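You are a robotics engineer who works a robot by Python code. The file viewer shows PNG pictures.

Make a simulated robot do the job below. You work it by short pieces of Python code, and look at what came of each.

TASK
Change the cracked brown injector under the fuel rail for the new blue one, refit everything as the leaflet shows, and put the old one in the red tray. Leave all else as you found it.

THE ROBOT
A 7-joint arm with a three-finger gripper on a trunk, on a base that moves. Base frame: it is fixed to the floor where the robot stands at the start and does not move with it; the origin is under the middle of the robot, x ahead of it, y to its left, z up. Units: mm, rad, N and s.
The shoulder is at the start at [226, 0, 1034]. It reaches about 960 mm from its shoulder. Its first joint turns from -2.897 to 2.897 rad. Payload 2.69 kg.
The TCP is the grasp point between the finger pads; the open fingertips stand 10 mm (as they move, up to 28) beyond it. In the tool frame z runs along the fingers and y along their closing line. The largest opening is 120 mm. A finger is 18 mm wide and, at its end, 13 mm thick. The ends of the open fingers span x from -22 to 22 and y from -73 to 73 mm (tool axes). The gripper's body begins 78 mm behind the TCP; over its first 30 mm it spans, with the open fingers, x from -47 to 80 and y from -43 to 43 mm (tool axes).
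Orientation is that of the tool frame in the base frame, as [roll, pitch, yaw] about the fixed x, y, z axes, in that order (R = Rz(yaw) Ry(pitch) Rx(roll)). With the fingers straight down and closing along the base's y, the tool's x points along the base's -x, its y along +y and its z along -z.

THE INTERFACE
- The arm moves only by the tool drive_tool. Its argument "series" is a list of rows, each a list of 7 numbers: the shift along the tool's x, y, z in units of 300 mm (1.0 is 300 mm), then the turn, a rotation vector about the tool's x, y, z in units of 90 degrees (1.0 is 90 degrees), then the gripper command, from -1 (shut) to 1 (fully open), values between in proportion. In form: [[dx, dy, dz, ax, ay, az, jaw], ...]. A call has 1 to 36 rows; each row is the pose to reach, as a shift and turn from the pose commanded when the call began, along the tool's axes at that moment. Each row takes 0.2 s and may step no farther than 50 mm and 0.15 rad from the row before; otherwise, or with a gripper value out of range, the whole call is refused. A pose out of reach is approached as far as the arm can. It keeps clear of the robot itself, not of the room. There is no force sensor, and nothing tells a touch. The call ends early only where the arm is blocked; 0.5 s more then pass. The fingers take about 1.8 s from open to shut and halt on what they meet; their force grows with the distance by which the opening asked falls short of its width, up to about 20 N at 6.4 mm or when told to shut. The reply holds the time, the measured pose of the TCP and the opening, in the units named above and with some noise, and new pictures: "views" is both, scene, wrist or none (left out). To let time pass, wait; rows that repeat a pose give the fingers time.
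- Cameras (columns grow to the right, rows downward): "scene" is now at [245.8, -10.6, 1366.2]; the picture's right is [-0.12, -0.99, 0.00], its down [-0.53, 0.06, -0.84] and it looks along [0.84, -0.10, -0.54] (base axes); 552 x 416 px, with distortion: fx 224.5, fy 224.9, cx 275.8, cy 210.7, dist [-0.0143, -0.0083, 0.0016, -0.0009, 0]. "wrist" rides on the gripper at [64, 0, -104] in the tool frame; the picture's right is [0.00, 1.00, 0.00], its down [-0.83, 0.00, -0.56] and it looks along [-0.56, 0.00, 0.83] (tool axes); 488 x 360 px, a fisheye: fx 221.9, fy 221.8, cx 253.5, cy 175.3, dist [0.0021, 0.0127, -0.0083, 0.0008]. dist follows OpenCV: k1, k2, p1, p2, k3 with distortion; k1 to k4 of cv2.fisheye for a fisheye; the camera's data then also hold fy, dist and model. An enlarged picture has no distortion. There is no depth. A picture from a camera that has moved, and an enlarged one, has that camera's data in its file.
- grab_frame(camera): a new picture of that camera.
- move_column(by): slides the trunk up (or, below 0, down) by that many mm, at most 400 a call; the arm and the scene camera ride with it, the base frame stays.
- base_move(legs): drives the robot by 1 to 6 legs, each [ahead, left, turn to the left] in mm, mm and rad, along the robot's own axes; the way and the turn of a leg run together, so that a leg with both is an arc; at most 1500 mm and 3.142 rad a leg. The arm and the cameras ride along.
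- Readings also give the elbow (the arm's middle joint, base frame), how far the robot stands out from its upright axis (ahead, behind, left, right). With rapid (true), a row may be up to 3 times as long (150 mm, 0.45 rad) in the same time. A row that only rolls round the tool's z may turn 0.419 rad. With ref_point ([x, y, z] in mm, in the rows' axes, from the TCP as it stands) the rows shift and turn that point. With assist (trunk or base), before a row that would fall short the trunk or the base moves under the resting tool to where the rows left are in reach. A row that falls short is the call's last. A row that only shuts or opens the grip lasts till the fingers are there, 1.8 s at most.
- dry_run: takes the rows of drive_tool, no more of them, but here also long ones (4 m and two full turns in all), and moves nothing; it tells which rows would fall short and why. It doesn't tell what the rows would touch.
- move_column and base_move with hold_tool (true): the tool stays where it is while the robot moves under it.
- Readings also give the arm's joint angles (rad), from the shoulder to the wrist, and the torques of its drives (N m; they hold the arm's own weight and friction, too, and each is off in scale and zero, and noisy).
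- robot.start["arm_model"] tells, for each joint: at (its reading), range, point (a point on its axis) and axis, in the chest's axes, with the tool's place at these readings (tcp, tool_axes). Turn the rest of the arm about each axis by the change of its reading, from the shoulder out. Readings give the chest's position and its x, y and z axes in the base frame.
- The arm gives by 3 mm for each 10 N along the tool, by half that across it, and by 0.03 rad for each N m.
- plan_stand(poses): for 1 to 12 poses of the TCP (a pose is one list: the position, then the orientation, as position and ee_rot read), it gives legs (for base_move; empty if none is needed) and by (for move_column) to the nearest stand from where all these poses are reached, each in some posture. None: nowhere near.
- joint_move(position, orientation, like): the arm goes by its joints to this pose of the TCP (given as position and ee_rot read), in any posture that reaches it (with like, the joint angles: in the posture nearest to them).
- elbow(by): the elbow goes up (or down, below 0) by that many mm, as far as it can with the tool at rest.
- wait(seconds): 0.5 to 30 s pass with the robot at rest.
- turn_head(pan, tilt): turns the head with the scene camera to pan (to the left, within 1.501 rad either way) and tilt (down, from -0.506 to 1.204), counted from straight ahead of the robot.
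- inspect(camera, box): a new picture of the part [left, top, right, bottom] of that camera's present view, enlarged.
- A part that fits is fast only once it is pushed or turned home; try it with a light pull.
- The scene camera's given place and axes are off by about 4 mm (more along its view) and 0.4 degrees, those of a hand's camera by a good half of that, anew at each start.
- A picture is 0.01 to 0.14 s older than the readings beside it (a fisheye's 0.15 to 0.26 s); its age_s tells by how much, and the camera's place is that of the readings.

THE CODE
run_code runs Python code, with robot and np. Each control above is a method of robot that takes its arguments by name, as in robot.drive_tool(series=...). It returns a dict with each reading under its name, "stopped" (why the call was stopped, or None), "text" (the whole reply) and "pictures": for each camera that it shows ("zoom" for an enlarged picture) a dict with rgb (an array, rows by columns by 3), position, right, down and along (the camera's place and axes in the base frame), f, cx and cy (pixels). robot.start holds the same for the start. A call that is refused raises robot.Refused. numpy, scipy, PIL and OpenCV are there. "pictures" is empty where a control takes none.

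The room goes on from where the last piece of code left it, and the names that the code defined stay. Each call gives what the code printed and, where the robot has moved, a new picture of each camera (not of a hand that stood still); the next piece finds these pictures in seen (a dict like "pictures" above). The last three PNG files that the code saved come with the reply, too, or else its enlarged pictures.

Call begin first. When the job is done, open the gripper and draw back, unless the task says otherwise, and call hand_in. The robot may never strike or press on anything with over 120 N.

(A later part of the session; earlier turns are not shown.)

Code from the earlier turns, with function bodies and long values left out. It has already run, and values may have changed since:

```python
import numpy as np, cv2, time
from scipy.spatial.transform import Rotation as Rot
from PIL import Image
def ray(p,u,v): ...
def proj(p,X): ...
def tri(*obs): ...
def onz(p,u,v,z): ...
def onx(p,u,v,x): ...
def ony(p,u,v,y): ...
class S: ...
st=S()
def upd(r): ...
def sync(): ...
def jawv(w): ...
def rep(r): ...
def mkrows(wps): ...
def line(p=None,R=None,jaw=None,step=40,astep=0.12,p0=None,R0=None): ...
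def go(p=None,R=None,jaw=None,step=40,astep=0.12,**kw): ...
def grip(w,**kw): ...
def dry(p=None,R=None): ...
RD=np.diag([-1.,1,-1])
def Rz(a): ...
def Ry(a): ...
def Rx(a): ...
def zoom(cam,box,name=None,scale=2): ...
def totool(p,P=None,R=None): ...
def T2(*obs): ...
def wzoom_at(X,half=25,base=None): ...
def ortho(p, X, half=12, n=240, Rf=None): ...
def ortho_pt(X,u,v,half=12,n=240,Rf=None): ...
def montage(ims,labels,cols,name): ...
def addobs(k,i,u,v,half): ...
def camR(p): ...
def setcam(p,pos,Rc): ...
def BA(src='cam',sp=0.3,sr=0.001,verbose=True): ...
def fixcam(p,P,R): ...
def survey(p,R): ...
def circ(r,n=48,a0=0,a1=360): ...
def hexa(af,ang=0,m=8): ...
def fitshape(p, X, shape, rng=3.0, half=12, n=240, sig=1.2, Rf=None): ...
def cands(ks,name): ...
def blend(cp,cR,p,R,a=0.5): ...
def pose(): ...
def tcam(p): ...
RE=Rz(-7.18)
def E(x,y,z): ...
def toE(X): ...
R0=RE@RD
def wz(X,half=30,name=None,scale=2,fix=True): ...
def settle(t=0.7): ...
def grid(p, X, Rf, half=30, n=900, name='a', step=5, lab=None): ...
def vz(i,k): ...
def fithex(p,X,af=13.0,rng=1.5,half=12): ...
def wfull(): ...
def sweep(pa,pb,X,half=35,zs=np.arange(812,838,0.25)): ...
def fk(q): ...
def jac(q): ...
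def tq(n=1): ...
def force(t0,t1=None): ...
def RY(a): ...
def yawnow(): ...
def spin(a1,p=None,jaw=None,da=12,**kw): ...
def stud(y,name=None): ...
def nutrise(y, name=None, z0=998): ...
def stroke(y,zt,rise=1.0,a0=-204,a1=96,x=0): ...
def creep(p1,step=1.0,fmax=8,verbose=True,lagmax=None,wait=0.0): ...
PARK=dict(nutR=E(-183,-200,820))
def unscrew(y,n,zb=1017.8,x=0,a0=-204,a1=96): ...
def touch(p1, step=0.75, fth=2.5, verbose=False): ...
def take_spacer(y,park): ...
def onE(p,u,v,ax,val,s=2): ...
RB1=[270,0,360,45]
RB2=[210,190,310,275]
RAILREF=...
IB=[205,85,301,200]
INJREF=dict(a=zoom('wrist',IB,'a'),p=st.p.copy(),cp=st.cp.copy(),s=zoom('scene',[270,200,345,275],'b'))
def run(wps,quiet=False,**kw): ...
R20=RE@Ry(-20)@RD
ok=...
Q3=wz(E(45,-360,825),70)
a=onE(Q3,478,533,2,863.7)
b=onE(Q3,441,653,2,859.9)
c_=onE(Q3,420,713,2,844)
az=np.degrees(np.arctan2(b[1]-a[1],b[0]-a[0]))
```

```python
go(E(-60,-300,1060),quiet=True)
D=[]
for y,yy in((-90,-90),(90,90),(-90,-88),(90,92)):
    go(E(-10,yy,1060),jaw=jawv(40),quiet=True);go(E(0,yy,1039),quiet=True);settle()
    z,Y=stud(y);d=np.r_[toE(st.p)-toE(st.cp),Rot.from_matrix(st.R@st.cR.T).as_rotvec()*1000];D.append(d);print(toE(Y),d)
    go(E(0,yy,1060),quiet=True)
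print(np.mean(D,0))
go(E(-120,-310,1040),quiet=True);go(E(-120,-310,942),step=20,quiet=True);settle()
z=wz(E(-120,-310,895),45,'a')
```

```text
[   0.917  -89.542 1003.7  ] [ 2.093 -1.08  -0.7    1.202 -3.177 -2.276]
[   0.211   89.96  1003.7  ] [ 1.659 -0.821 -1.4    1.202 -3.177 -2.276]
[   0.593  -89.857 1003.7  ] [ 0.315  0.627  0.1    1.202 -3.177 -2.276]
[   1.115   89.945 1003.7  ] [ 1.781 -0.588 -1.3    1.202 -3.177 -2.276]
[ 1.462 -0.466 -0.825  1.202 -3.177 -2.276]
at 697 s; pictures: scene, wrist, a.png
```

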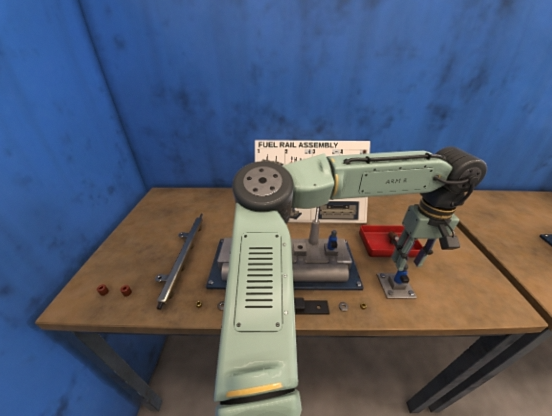

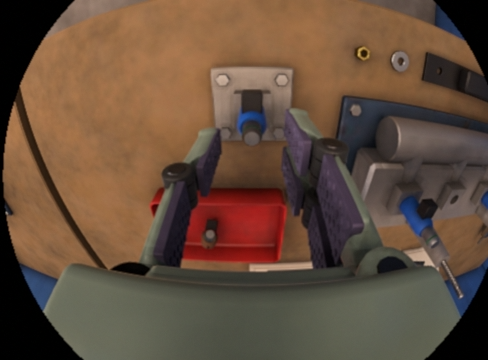

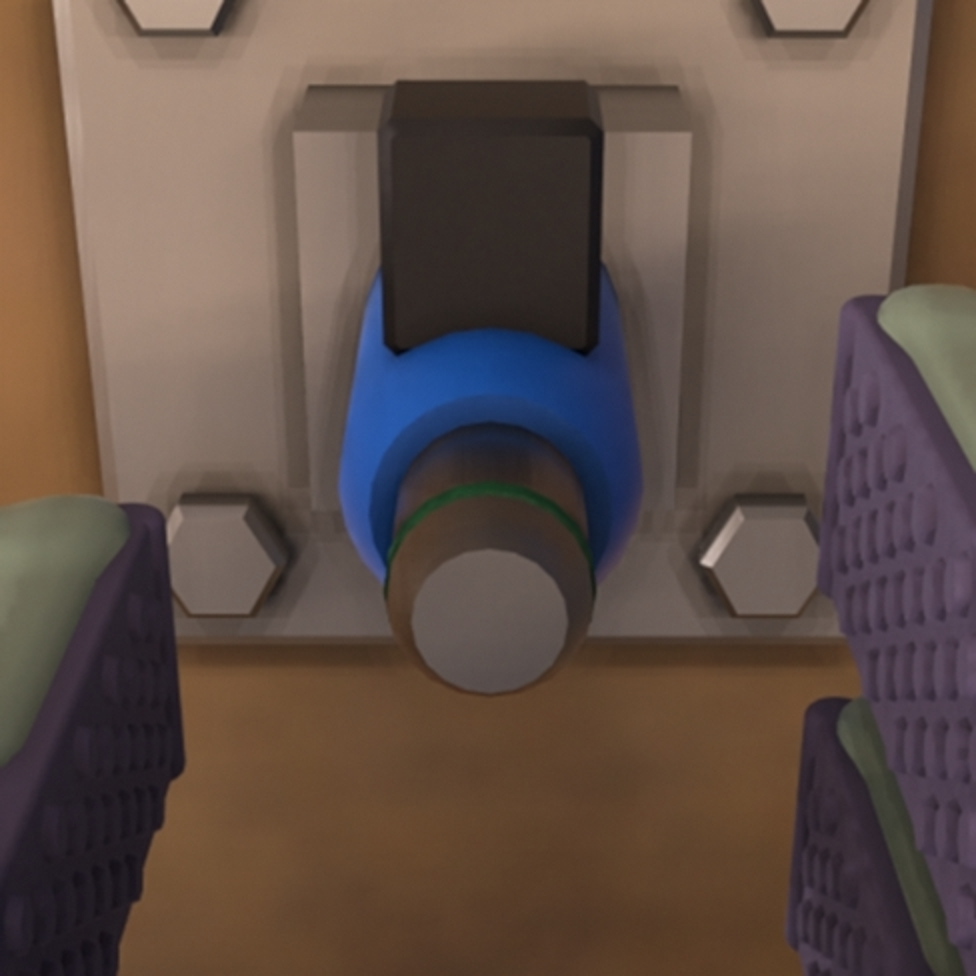

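```python
st.cp=st.cp+[0.1,-0.1,-1.5];st.cR=Rot.from_rotvec([0,-0.004,-0.001]).as_matrix()@st.cR
go(E(-120,-310,939.2),R0,quiet=True);settle()
z=wz(E(-120,-310,895),45);Y,s_,im=fitshape(z,E(-120,-310,908.3),circ(5.4),half=12,n=480);Image.fromarray(im).save('a.png');print(toE(Y),toE(z['P']),toE(st.p),st.r['elbow'])
```

```text
[-118.902 -310.338  908.3  ] [-120.451 -309.632  939.75 ] [-120.902 -309.264  940.3  ] [563.2, -19.8, 1147.4]
at 698 s; pictures: scene, wrist, a.png
```

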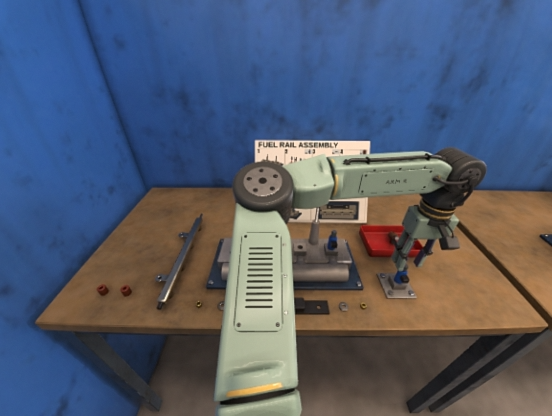

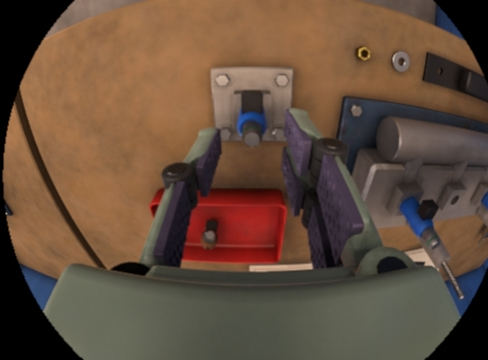

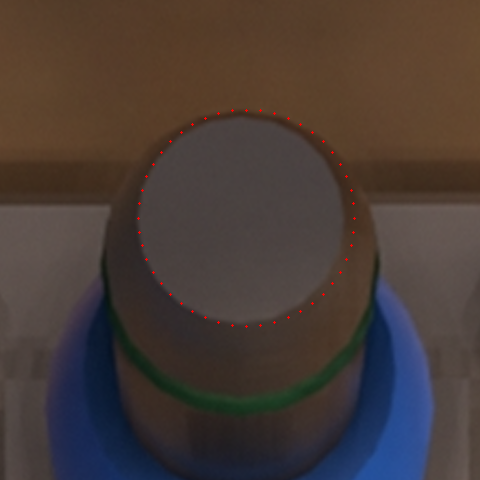

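```python
go(E(-119.3,-310.3,910),step=10,quiet=True);ok=creep(E(-119.3,-310.3,893.3),step=4,fmax=5,verbose=False);settle();print(ok,toE(st.p))
zoom('wrist',IB,'a');
```

```text
True [-121.138 -308.991  895.4  ]
at 703 s; pictures: scene, wrist, a.png
```

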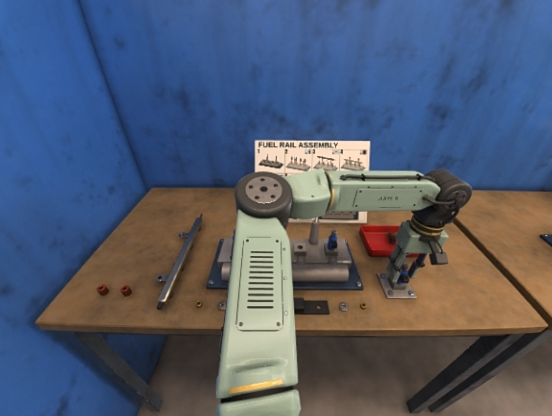

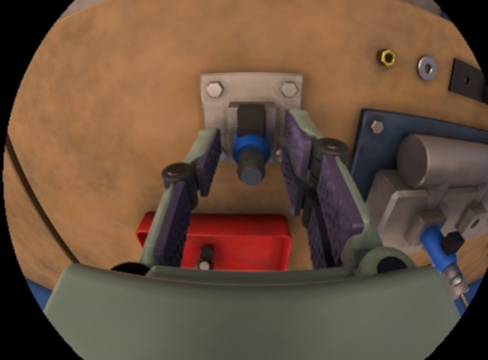

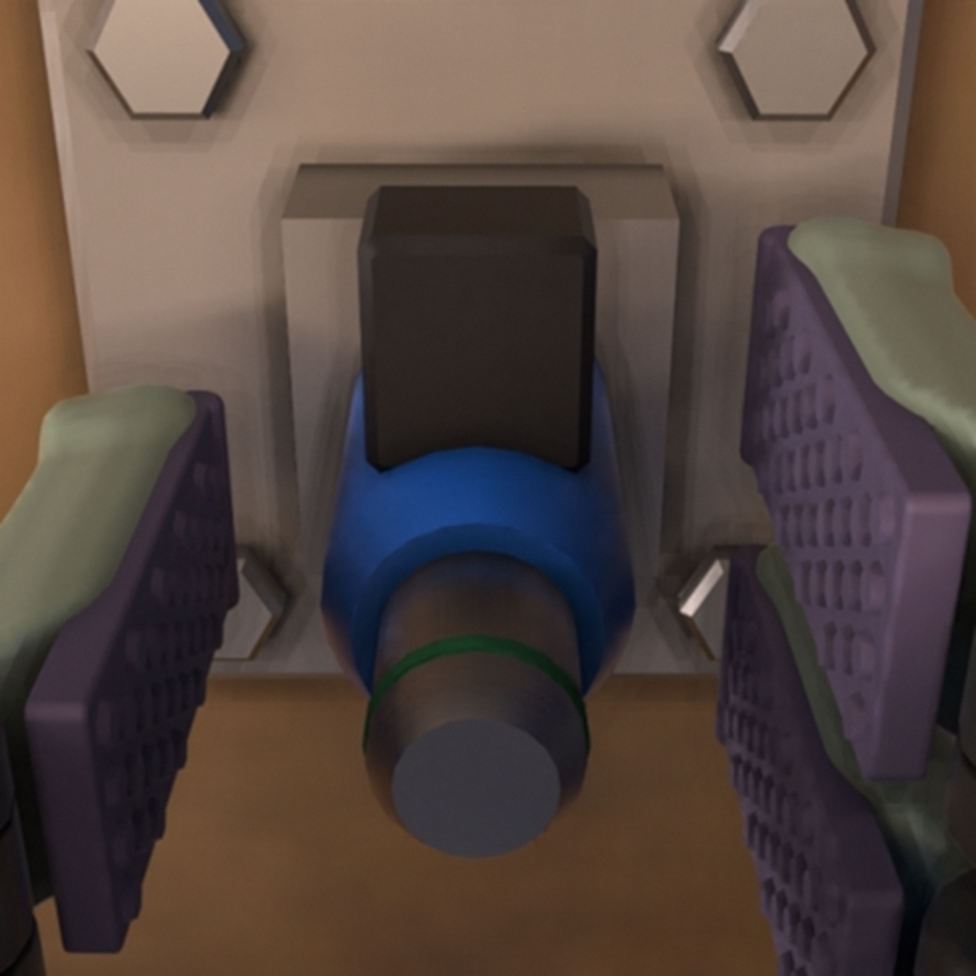

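```python
go(E(-118.2,-311.0,893.3),quiet=True);settle();t0=tq(2);grip(0);settle();print(force(t0))
zoom('wrist',IB,'a')
ok=creep(E(-118.2,-311.0,917),step=2,fmax=10);print(ok);settle()
NEW=zoom('wrist',IB,'b')
```

```text
t 705.3 p [591.6, -382.9, 894.5] rot [3.142, -0.003, 3.012] w 22.3 stop None | err [-0.9  0.9  1.2] [-0.     0.003 -0.004]
[-0.574  0.937 -0.567 -0.195 -0.126  0.033]
cmd [-118.2 -311.   895.3] meas [-119.  -311.3  897.4] F [-0.9  0.3  0.4] lag -0.9 w 22.3
cmd [-118.2 -311.   897.2] meas [-119.1 -310.9  898.6] F [-0.1 -0.7 -1.2] lag -0.1 w 22.3
cmd [-118.2 -311.   899.2] meas [-118.6 -310.4  899.6] F [-1.1 -0.1 -1.2] lag 0.8 w 22.3
cmd [-118.2 -311.   901.2] meas [-118.4 -311.8  901.9] F [-0.3 -0.9 -1.1] lag 0.5 w 22.3
cmd [-118.2 -311.   903.2] meas [-119.4 -311.   904.2] F [-0.8 -0.1 -0.8] lag 0.2 w 22.3
cmd [-118.2 -311.   905.1] meas [-117.7 -311.8  905.9] F [-0.8 -0.3 -1. ] lag 0.5 w 22.3
cmd [-118.2 -311.   907.1] meas [-118.4 -310.5  908.8] F [-1.1  1.5 -0.8] lag -0.5 w 22.3
cmd [-118.2 -311.   909.1] meas [-118.8 -311.1  910.8] F [-1.   0.4 -1.1] lag -0.5 w 22.3
cmd [-118.2 -311.   911.1] meas [-118.7 -310.8  911.7] F [-1.1 -0.  -1.3] lag 0.6 w 22.3
cmd [-118.2 -311.   913. ] meas [-119.6 -312.3  913.9] F [-1.4  0.6 -0.5] lag 0.4 w 22.3
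cmd [-118.2 -311.   915. ] meas [-118.5 -311.   916.7] F [-1.4  0.6 -0.9] lag -0.5 w 22.3
cmd [-118.2 -311.   917. ] meas [-119.7 -311.2  918.8] F [-1.1  0.4 -1.1] lag -0.6 w 22.3
True
at 713 s; pictures: scene, wrist, a.png, b.png
```

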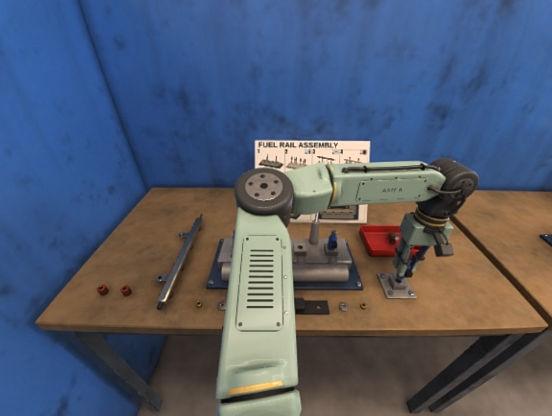

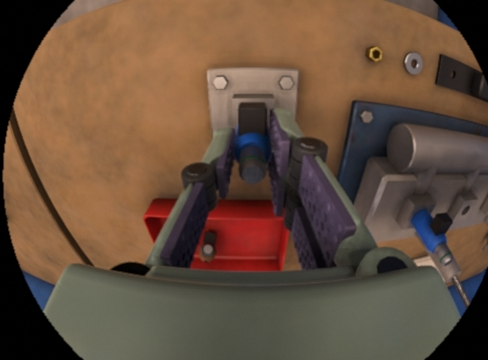

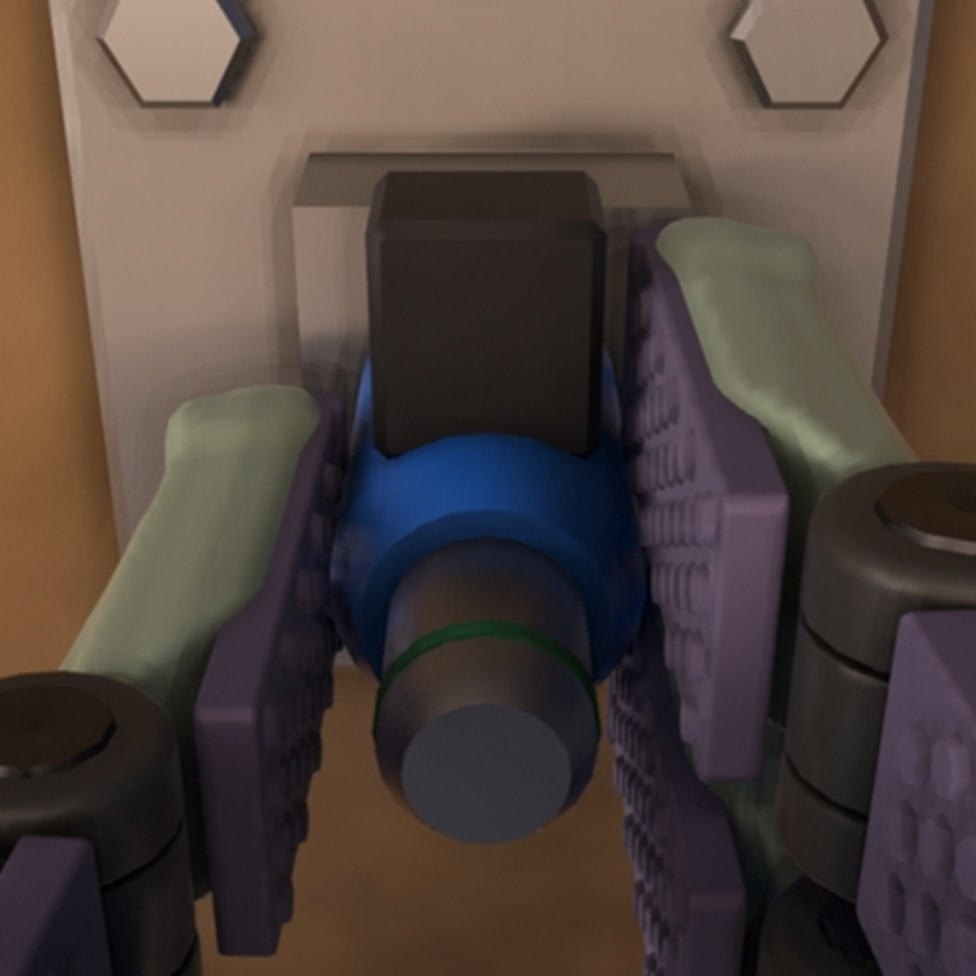

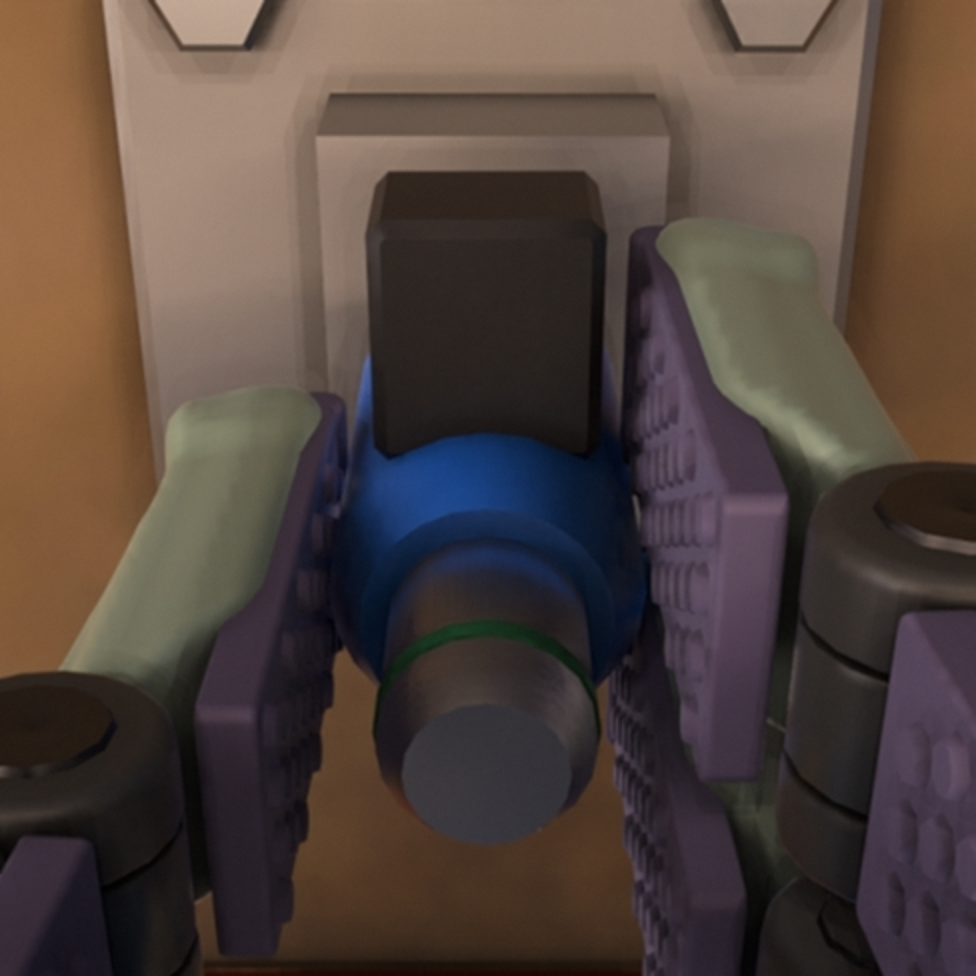

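```python
def edge_tool(p,a,b,wid):
    q=tcam(p);o,d1=ray(q,a[0]/2-.25,a[1]/2-.25);o,d2=ray(q,b[0]/2-.25,b[1]/2-.25);d1=d1/d1[2];d2=d2/d2[2]
    h=wid/np.linalg.norm(d2-d1);return o+h*(d1+d2)/2
print('old seated',edge_tool(INJREF['a'],(287,196),(684,197),33.6),'old +30',edge_tool(INJREF['a'],(311,111),(654,112),33.6),'new seated',edge_tool(NEW,(292,206),(690,207),33.6),'new +24',edge_tool(NEW,(317,136),(670,137),33.6))
go(E(-118.2,-311,1060),step=25,quiet=True);go(E(-60,-45,1060),step=25,quiet=True);go(E(-40.6,-45.3,1020),step=20,quiet=True);go(E(-40.6,-45.3,975),step=12,quiet=True);go(E(-40.6,-45.3,962),step=5);settle()
V1=zoom('wrist',IB,'a');zoom('scene',[275,215,330,270],'b');
```

```text
old seated [18.022 -0.194 48.227] old +30 [18.258 -0.587 76.731] new seated [17.429  0.275 47.377] new +24 [17.482  0.493 70.303]
t 720.3 p [703.7, -128.9, 963.2] rot [-3.139, -0.002, 3.014] w 22.3 stop None | err [1.  0.9 1.2] [-0.002  0.002 -0.002]
at 721 s; pictures: scene, wrist, a.png, b.png
```

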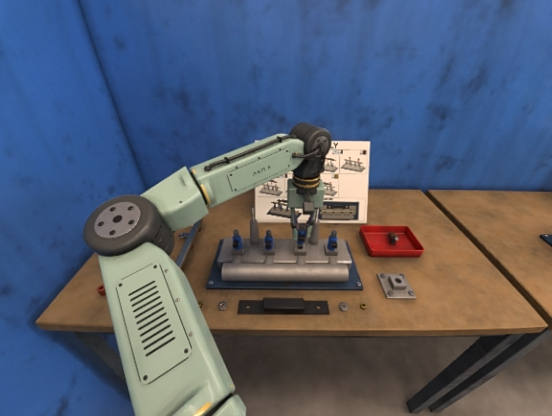

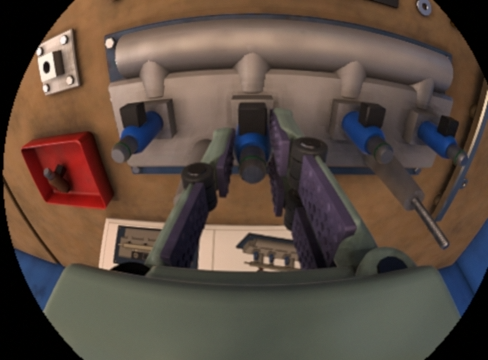

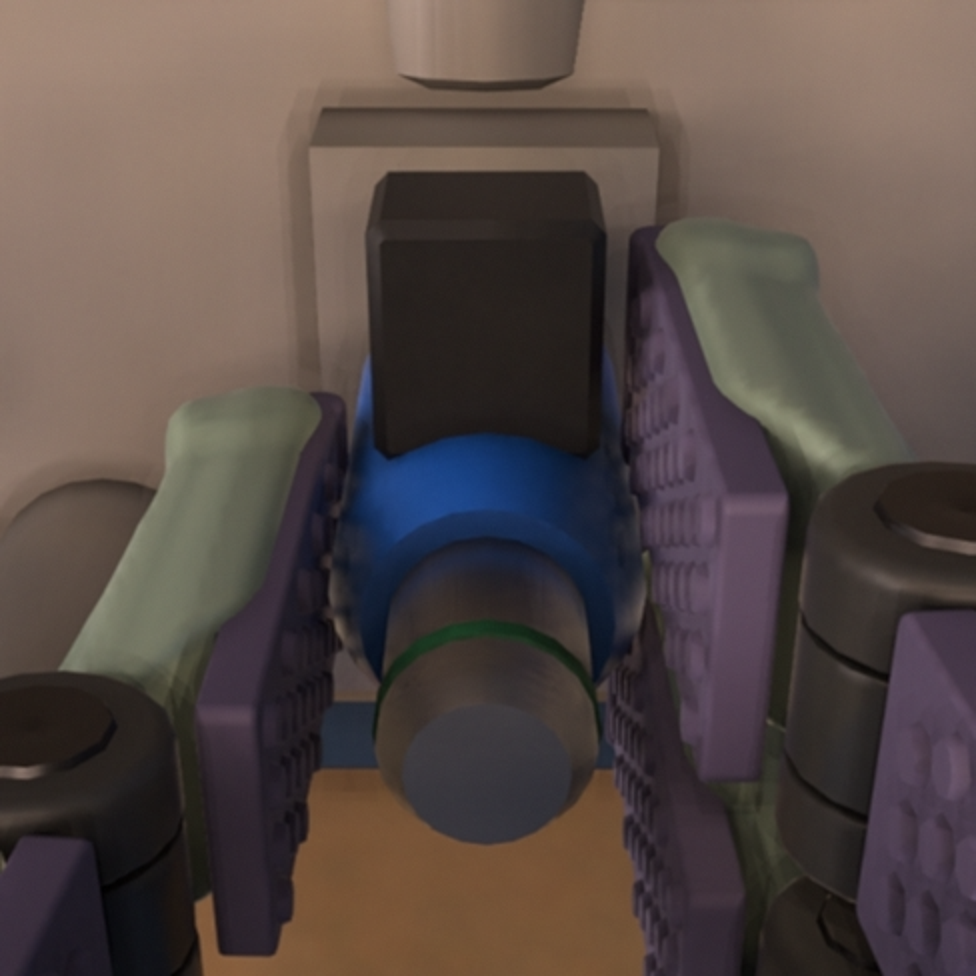

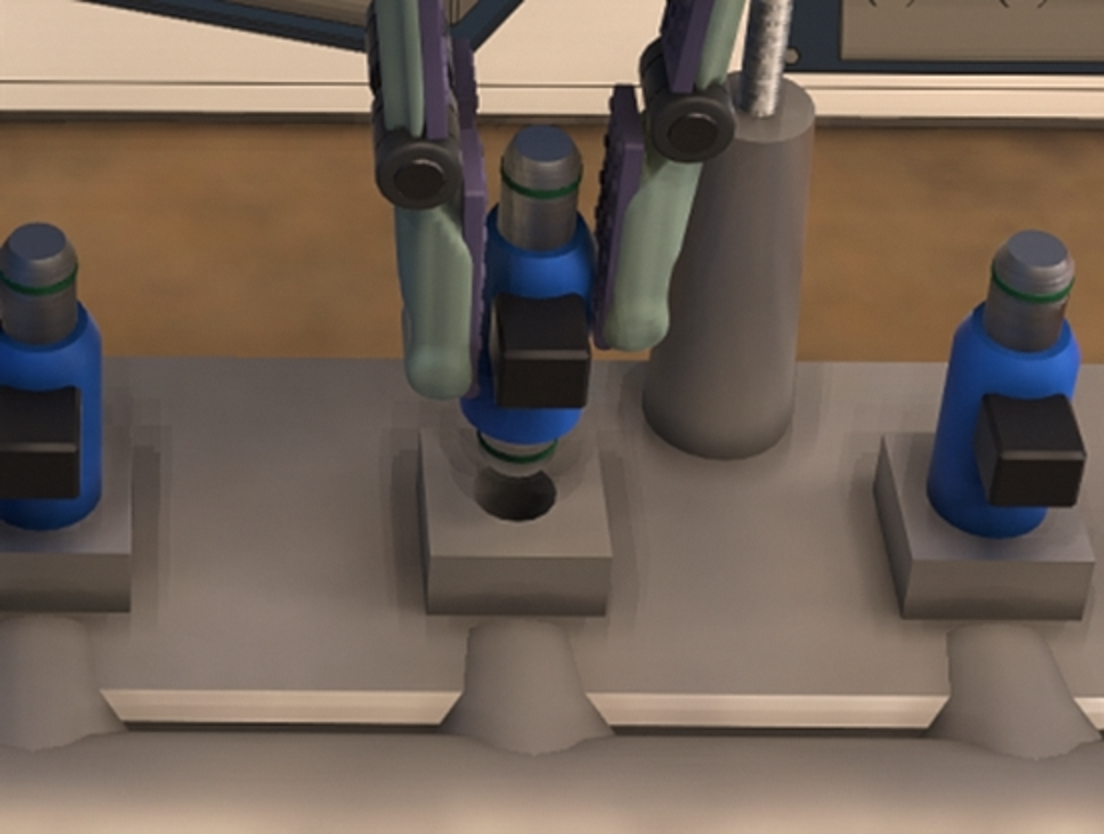

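```python
e=edge_tool(V1,(310,147),(660,148),33.6);print(e)
ref=np.array([17.45,0.1]);d=e[:2]-ref;print(d)
p=st.cp+st.cR@np.array([d[0],d[1],0]);pe=toE(p);print(pe)
go(p,quiet=True);settle()
ok=creep(E(pe[0],pe[1],936),step=1.5,fmax=6);print(ok)
V2=zoom('wrist',IB,'a');zoom('scene',[275,215,330,270],'b');
```

```text
[16.231 -0.316 71.207]
[-1.219 -0.416]
[-39.381 -45.716 962.   ]
cmd [-39.4 -45.7 960.6] meas [-39.7 -45.7 963. ] F [ 0.6 -0.4  1.2] lag 2.8 w 22.3
cmd [-39.4 -45.7 959.1] meas [-39.1 -44.3 959.2] F [ 0.9 -0.4  2.4] lag 0.5 w 22.3
cmd [-39.4 -45.7 957.7] meas [-39.4 -45.4 958.4] F [ 1.2 -0.2  1.3] lag 1.1 w 22.3
cmd [-39.4 -45.7 956.2] meas [-41.  -44.9 957.9] F [ 1.7 -0.6  1.7] lag 2.1 w 22.3
cmd [-39.4 -45.7 954.8] meas [-39.2 -44.1 956.3] F [ 1.7 -0.5  1.7] lag 1.9 w 22.3
cmd [-39.4 -45.7 953.3] meas [-39.6 -45.3 954.8] F [ 2.2 -0.7  2.5] lag 1.9 w 22.3
cmd [-39.4 -45.7 951.9] meas [-39.3 -45.6 952.3] F [ 2.8 -0.7  1.7] lag 0.8 w 22.3
cmd [-39.4 -45.7 950.4] meas [-39.1 -47.1 951.5] F [-1.3  1.1  1.3] lag 1.5 w 22.3
cmd [-39.4 -45.7 949. ] meas [-39.4 -46.5 949.8] F [ 1.3 -0.3  2.2] lag 1.2 w 22.3
cmd [-39.4 -45.7 947.6] meas [-39.3 -45.3 949.6] F [ 2.  -0.4  2.3] lag 2.4 w 22.3
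cmd [-39.4 -45.7 946.1] meas [-37.5 -46.6 946.8] F [ 1.9 -0.8  1.5] lag 1.1 w 22.3
cmd [-39.4 -45.7 944.7] meas [-38.4 -46.1 945.3] F [ 1.2 -0.1  0.8] lag 1.0 w 22.3
cmd [-39.4 -45.7 943.2] meas [-40.2 -45.7 944.9] F [0.2 0.4 0.8] lag 2.1 w 22.3
cmd [-39.4 -45.7 941.8] meas [-39.9 -45.7 943.5] F [ 1.8 -0.7  1.9] lag 2.1 w 22.3
cmd [-39.4 -45.7 940.3] meas [-40.  -45.  942.1] F [ 2.3 -1.1  2. ] lag 2.2 w 22.3
cmd [-39.4 -45.7 938.9] meas [-39.8 -45.9 940.9] F [ 3.  -0.3  1.7] lag 2.4 w 22.3
cmd [-39.4 -45.7 937.4] meas [-39.9 -45.8 939.2] F [ 2.3 -0.7  1.7] lag 2.2 w 22.3
cmd [-39.4 -45.7 936. ] meas [-39.5 -45.5 939.1] F [1.6 0.3 3.4] lag 3.5 w 22.3
True
at 731 s; pictures: scene, wrist, a.png, b.png
```

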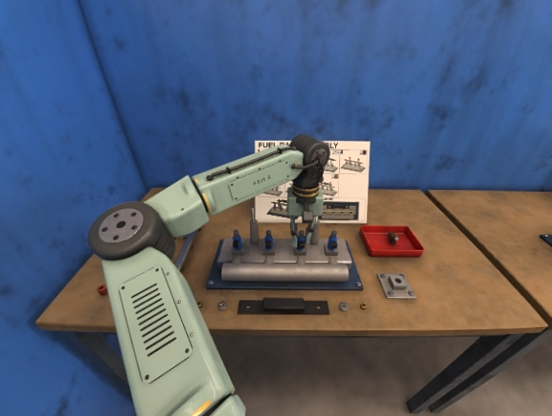

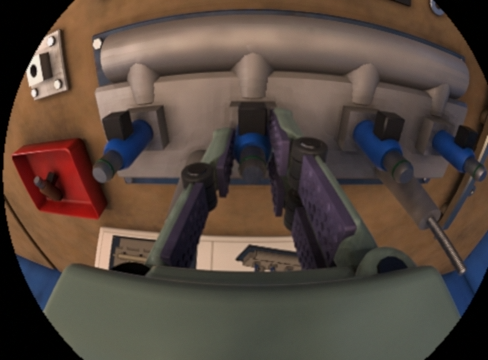

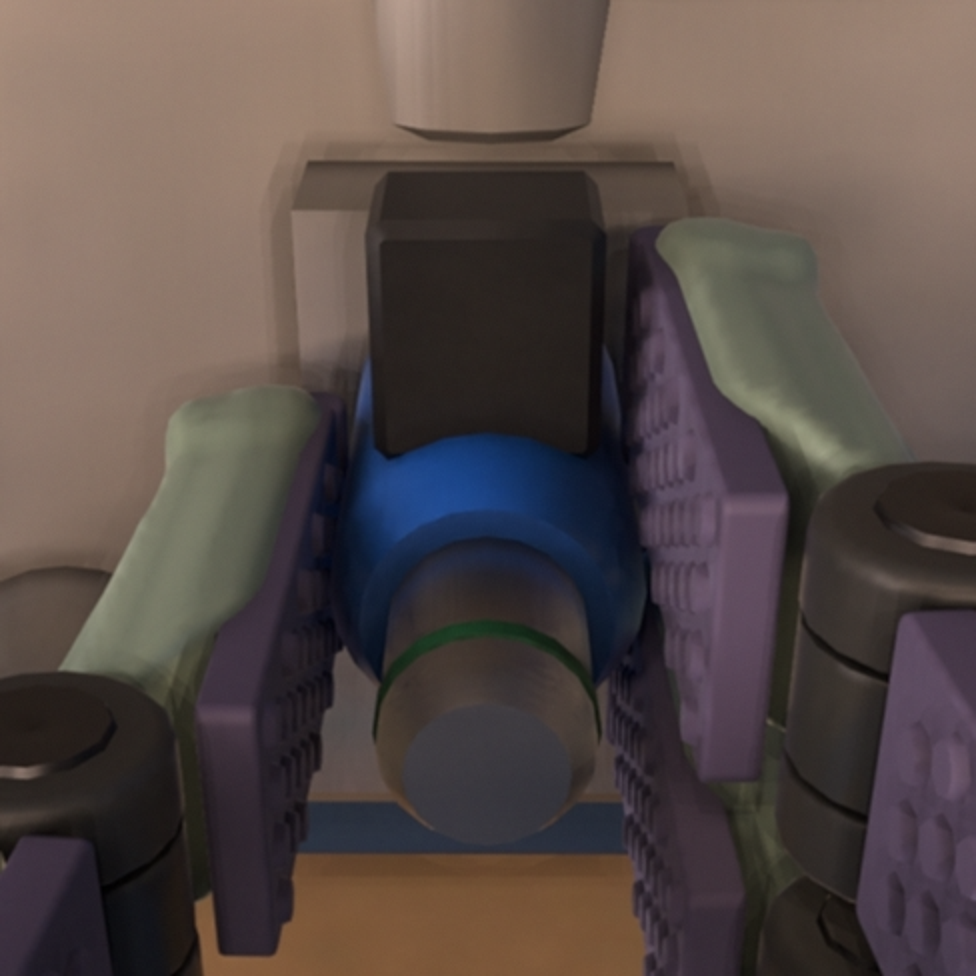

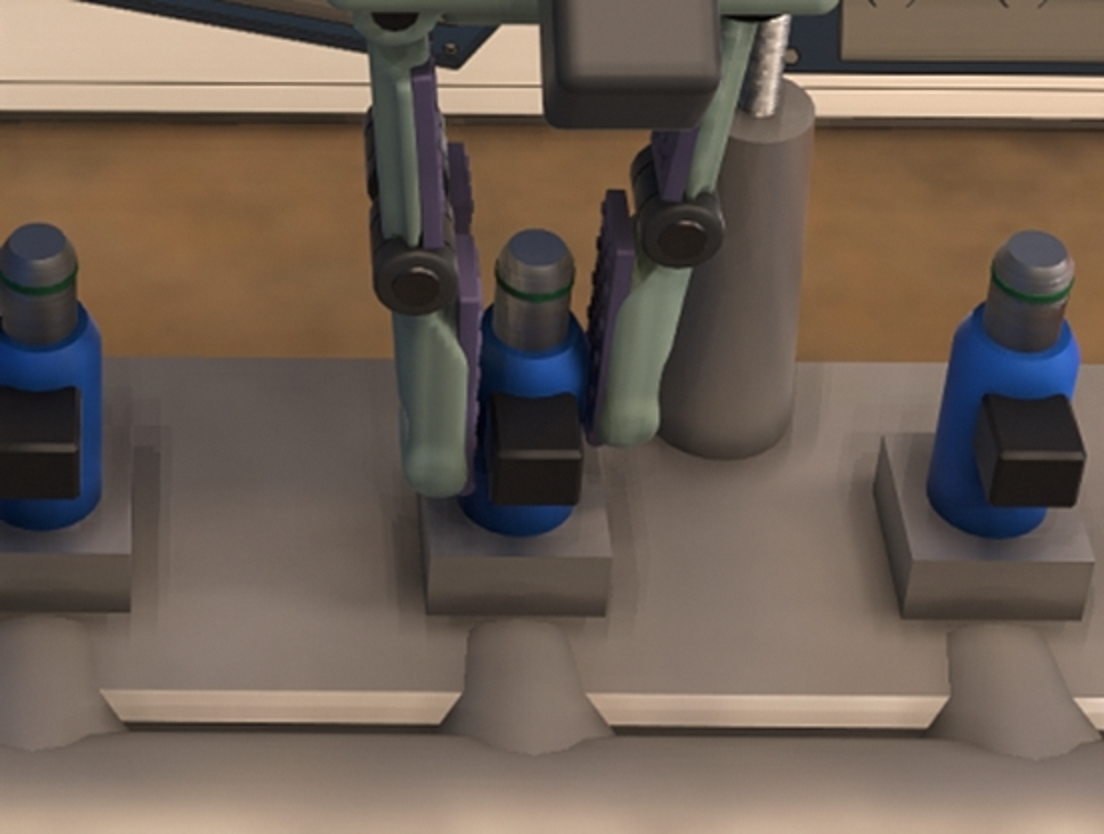

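```python
creep(E(pe[0],pe[1],933),step=1,fmax=10,wait=0.5)
go(E(pe[0],pe[1],937.3),quiet=True);grip(26,quiet=True);grip(38,quiet=True);go(E(pe[0],pe[1],985),step=10,quiet=True);go(E(-40,-45,1040),quiet=True);go(E(0,-45,1045),jaw=jawv(80),quiet=True);settle()
N4=wz(E(-40,-45,935),45,'a');zoom('scene',[225,215,345,275],'b');
print(onE(N4,490,585,2,954.1))
```

```text
cmd [-39.4 -45.7 935. ] meas [-39.5 -45.5 939.1] F [ 0.1 -0.2  2.2] lag 1.0 w 22.3
cmd [-39.4 -45.7 934. ] meas [-39.5 -45.5 939.1] F [ 0.8 -0.3  4.5] lag 2.0 w 22.3
cmd [-39.4 -45.7 933. ] meas [-39.5 -45.5 939.1] F [0.3 0.5 6.8] lag 3.0 w 22.3
[-39.471 -45.423 954.1  ]
at 740 s; pictures: scene, wrist, a.png, b.png
```

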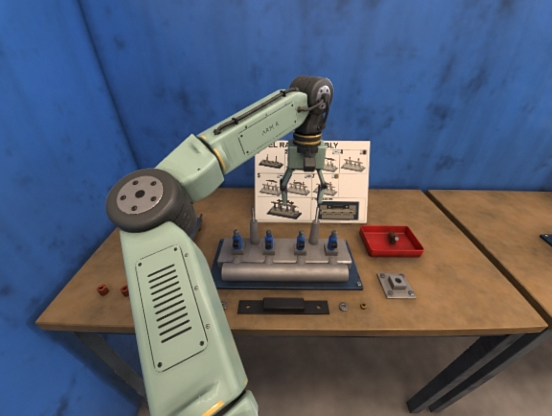

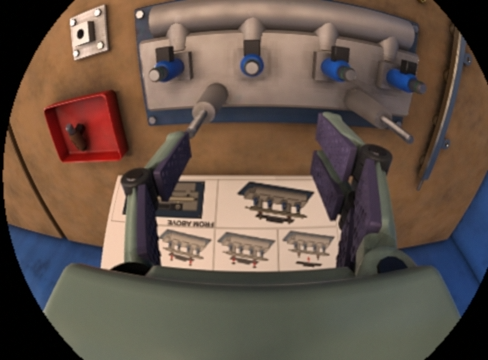

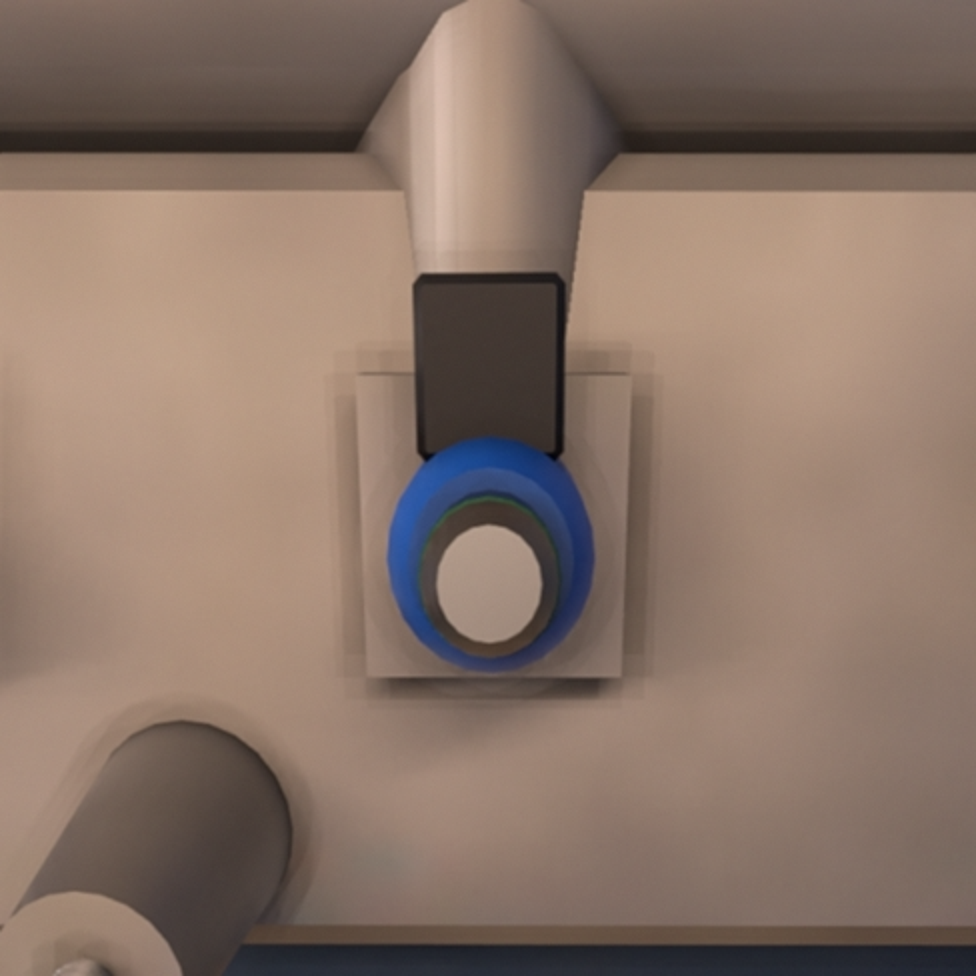

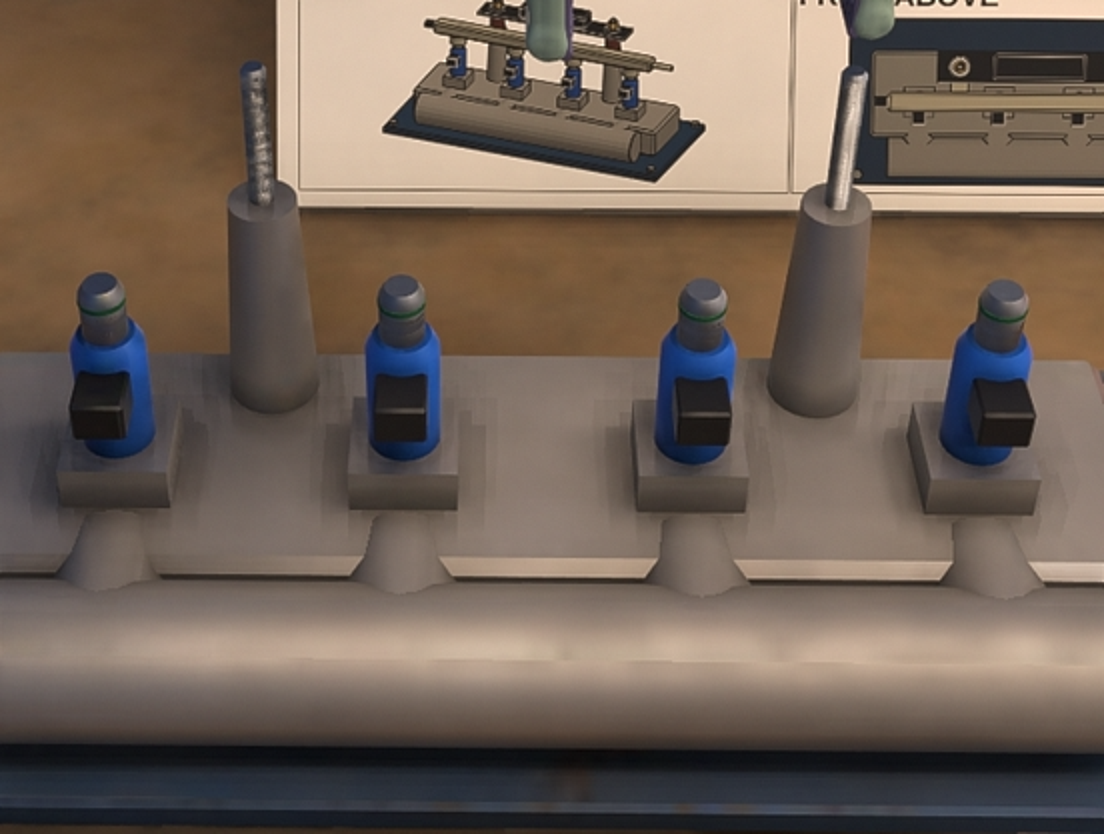

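```python
pr=PARK['rail']
go(pr+[0,0,190],R0,jaw=jawv(40),quiet=True);go(pr+[0,0,45],step=25,quiet=True);settle();go(pr+[0,0,0.5],step=8);settle()
T1=zoom('wrist',RB1,'a');print(toE(st.p))
```

```text
t 746.0 p [768.0, 220.2, 858.3] rot [-3.14, -0.001, 3.013] w 39.7 stop None | err [0.5 0.1 0.7] [-0.001  0.001 -0.003]
[-19.527 310.164 858.3  ]
at 747 s; pictures: scene, wrist, a.png
```

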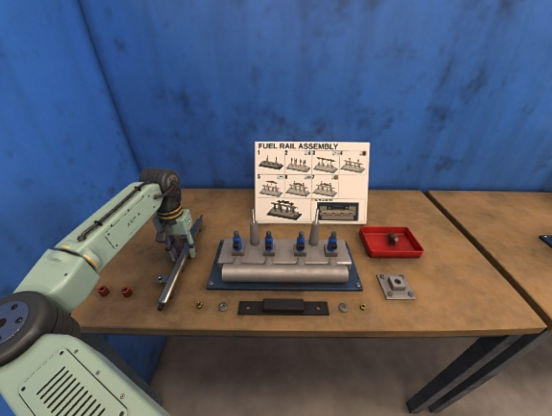

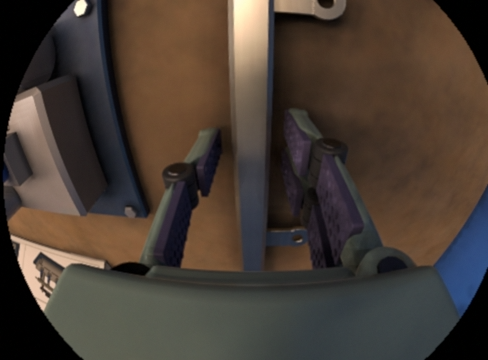

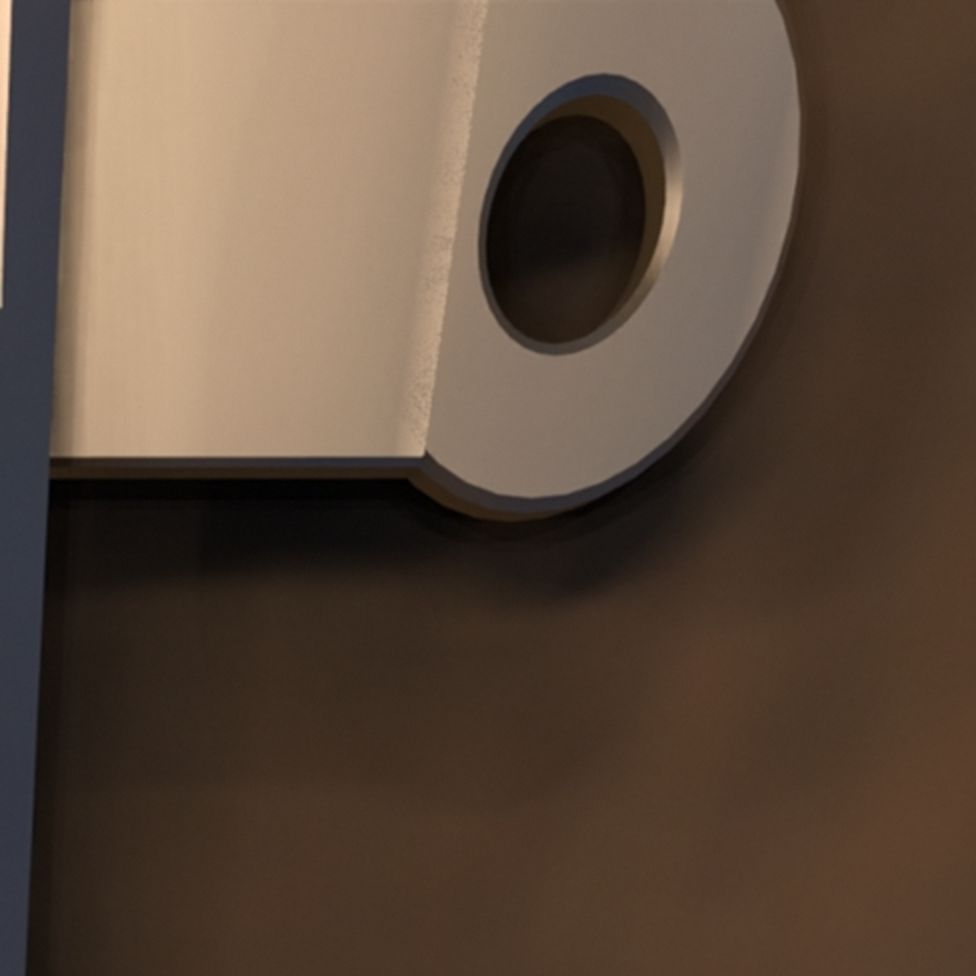

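```python
go(pr+RE@[0.5,-0.6,0.0],quiet=True);grip(0);settle()
go(st.cp+[0,0,15],step=4,quiet=True);go(E(-20,310,1065),step=20,quiet=True);spin(-90,da=6,quiet=True)
go(E(-40.3,0,1065),step=20,quiet=True);go(E(-40.3,0,1038),step=8);settle(1.0)
T2a=zoom('wrist',RB1,'a');T2b=zoom('wrist',RB2)
Image.fromarray(np.hstack([RAILREF['b']['rgb'],T2b['rgb']])).save('b.png')
zoom('scene',[240,190,330,240],'c');
```

```text
t 748.2 p [768.1, 219.8, 857.7] rot [-3.14, -0.003, 3.014] w 22.1 stop None | err [0.2 0.4 0.6] [-0.001  0.003 -0.002]
t 760.8 p [709.6, -85.3, 1039.1] rot [-3.14, 0.001, 1.444] w 22.1 stop None | err [ 1.  -0.4  1.1] [-0.001  0.002 -0.001]
at 762 s; pictures: scene, wrist, a.png, b.png, c.png
```

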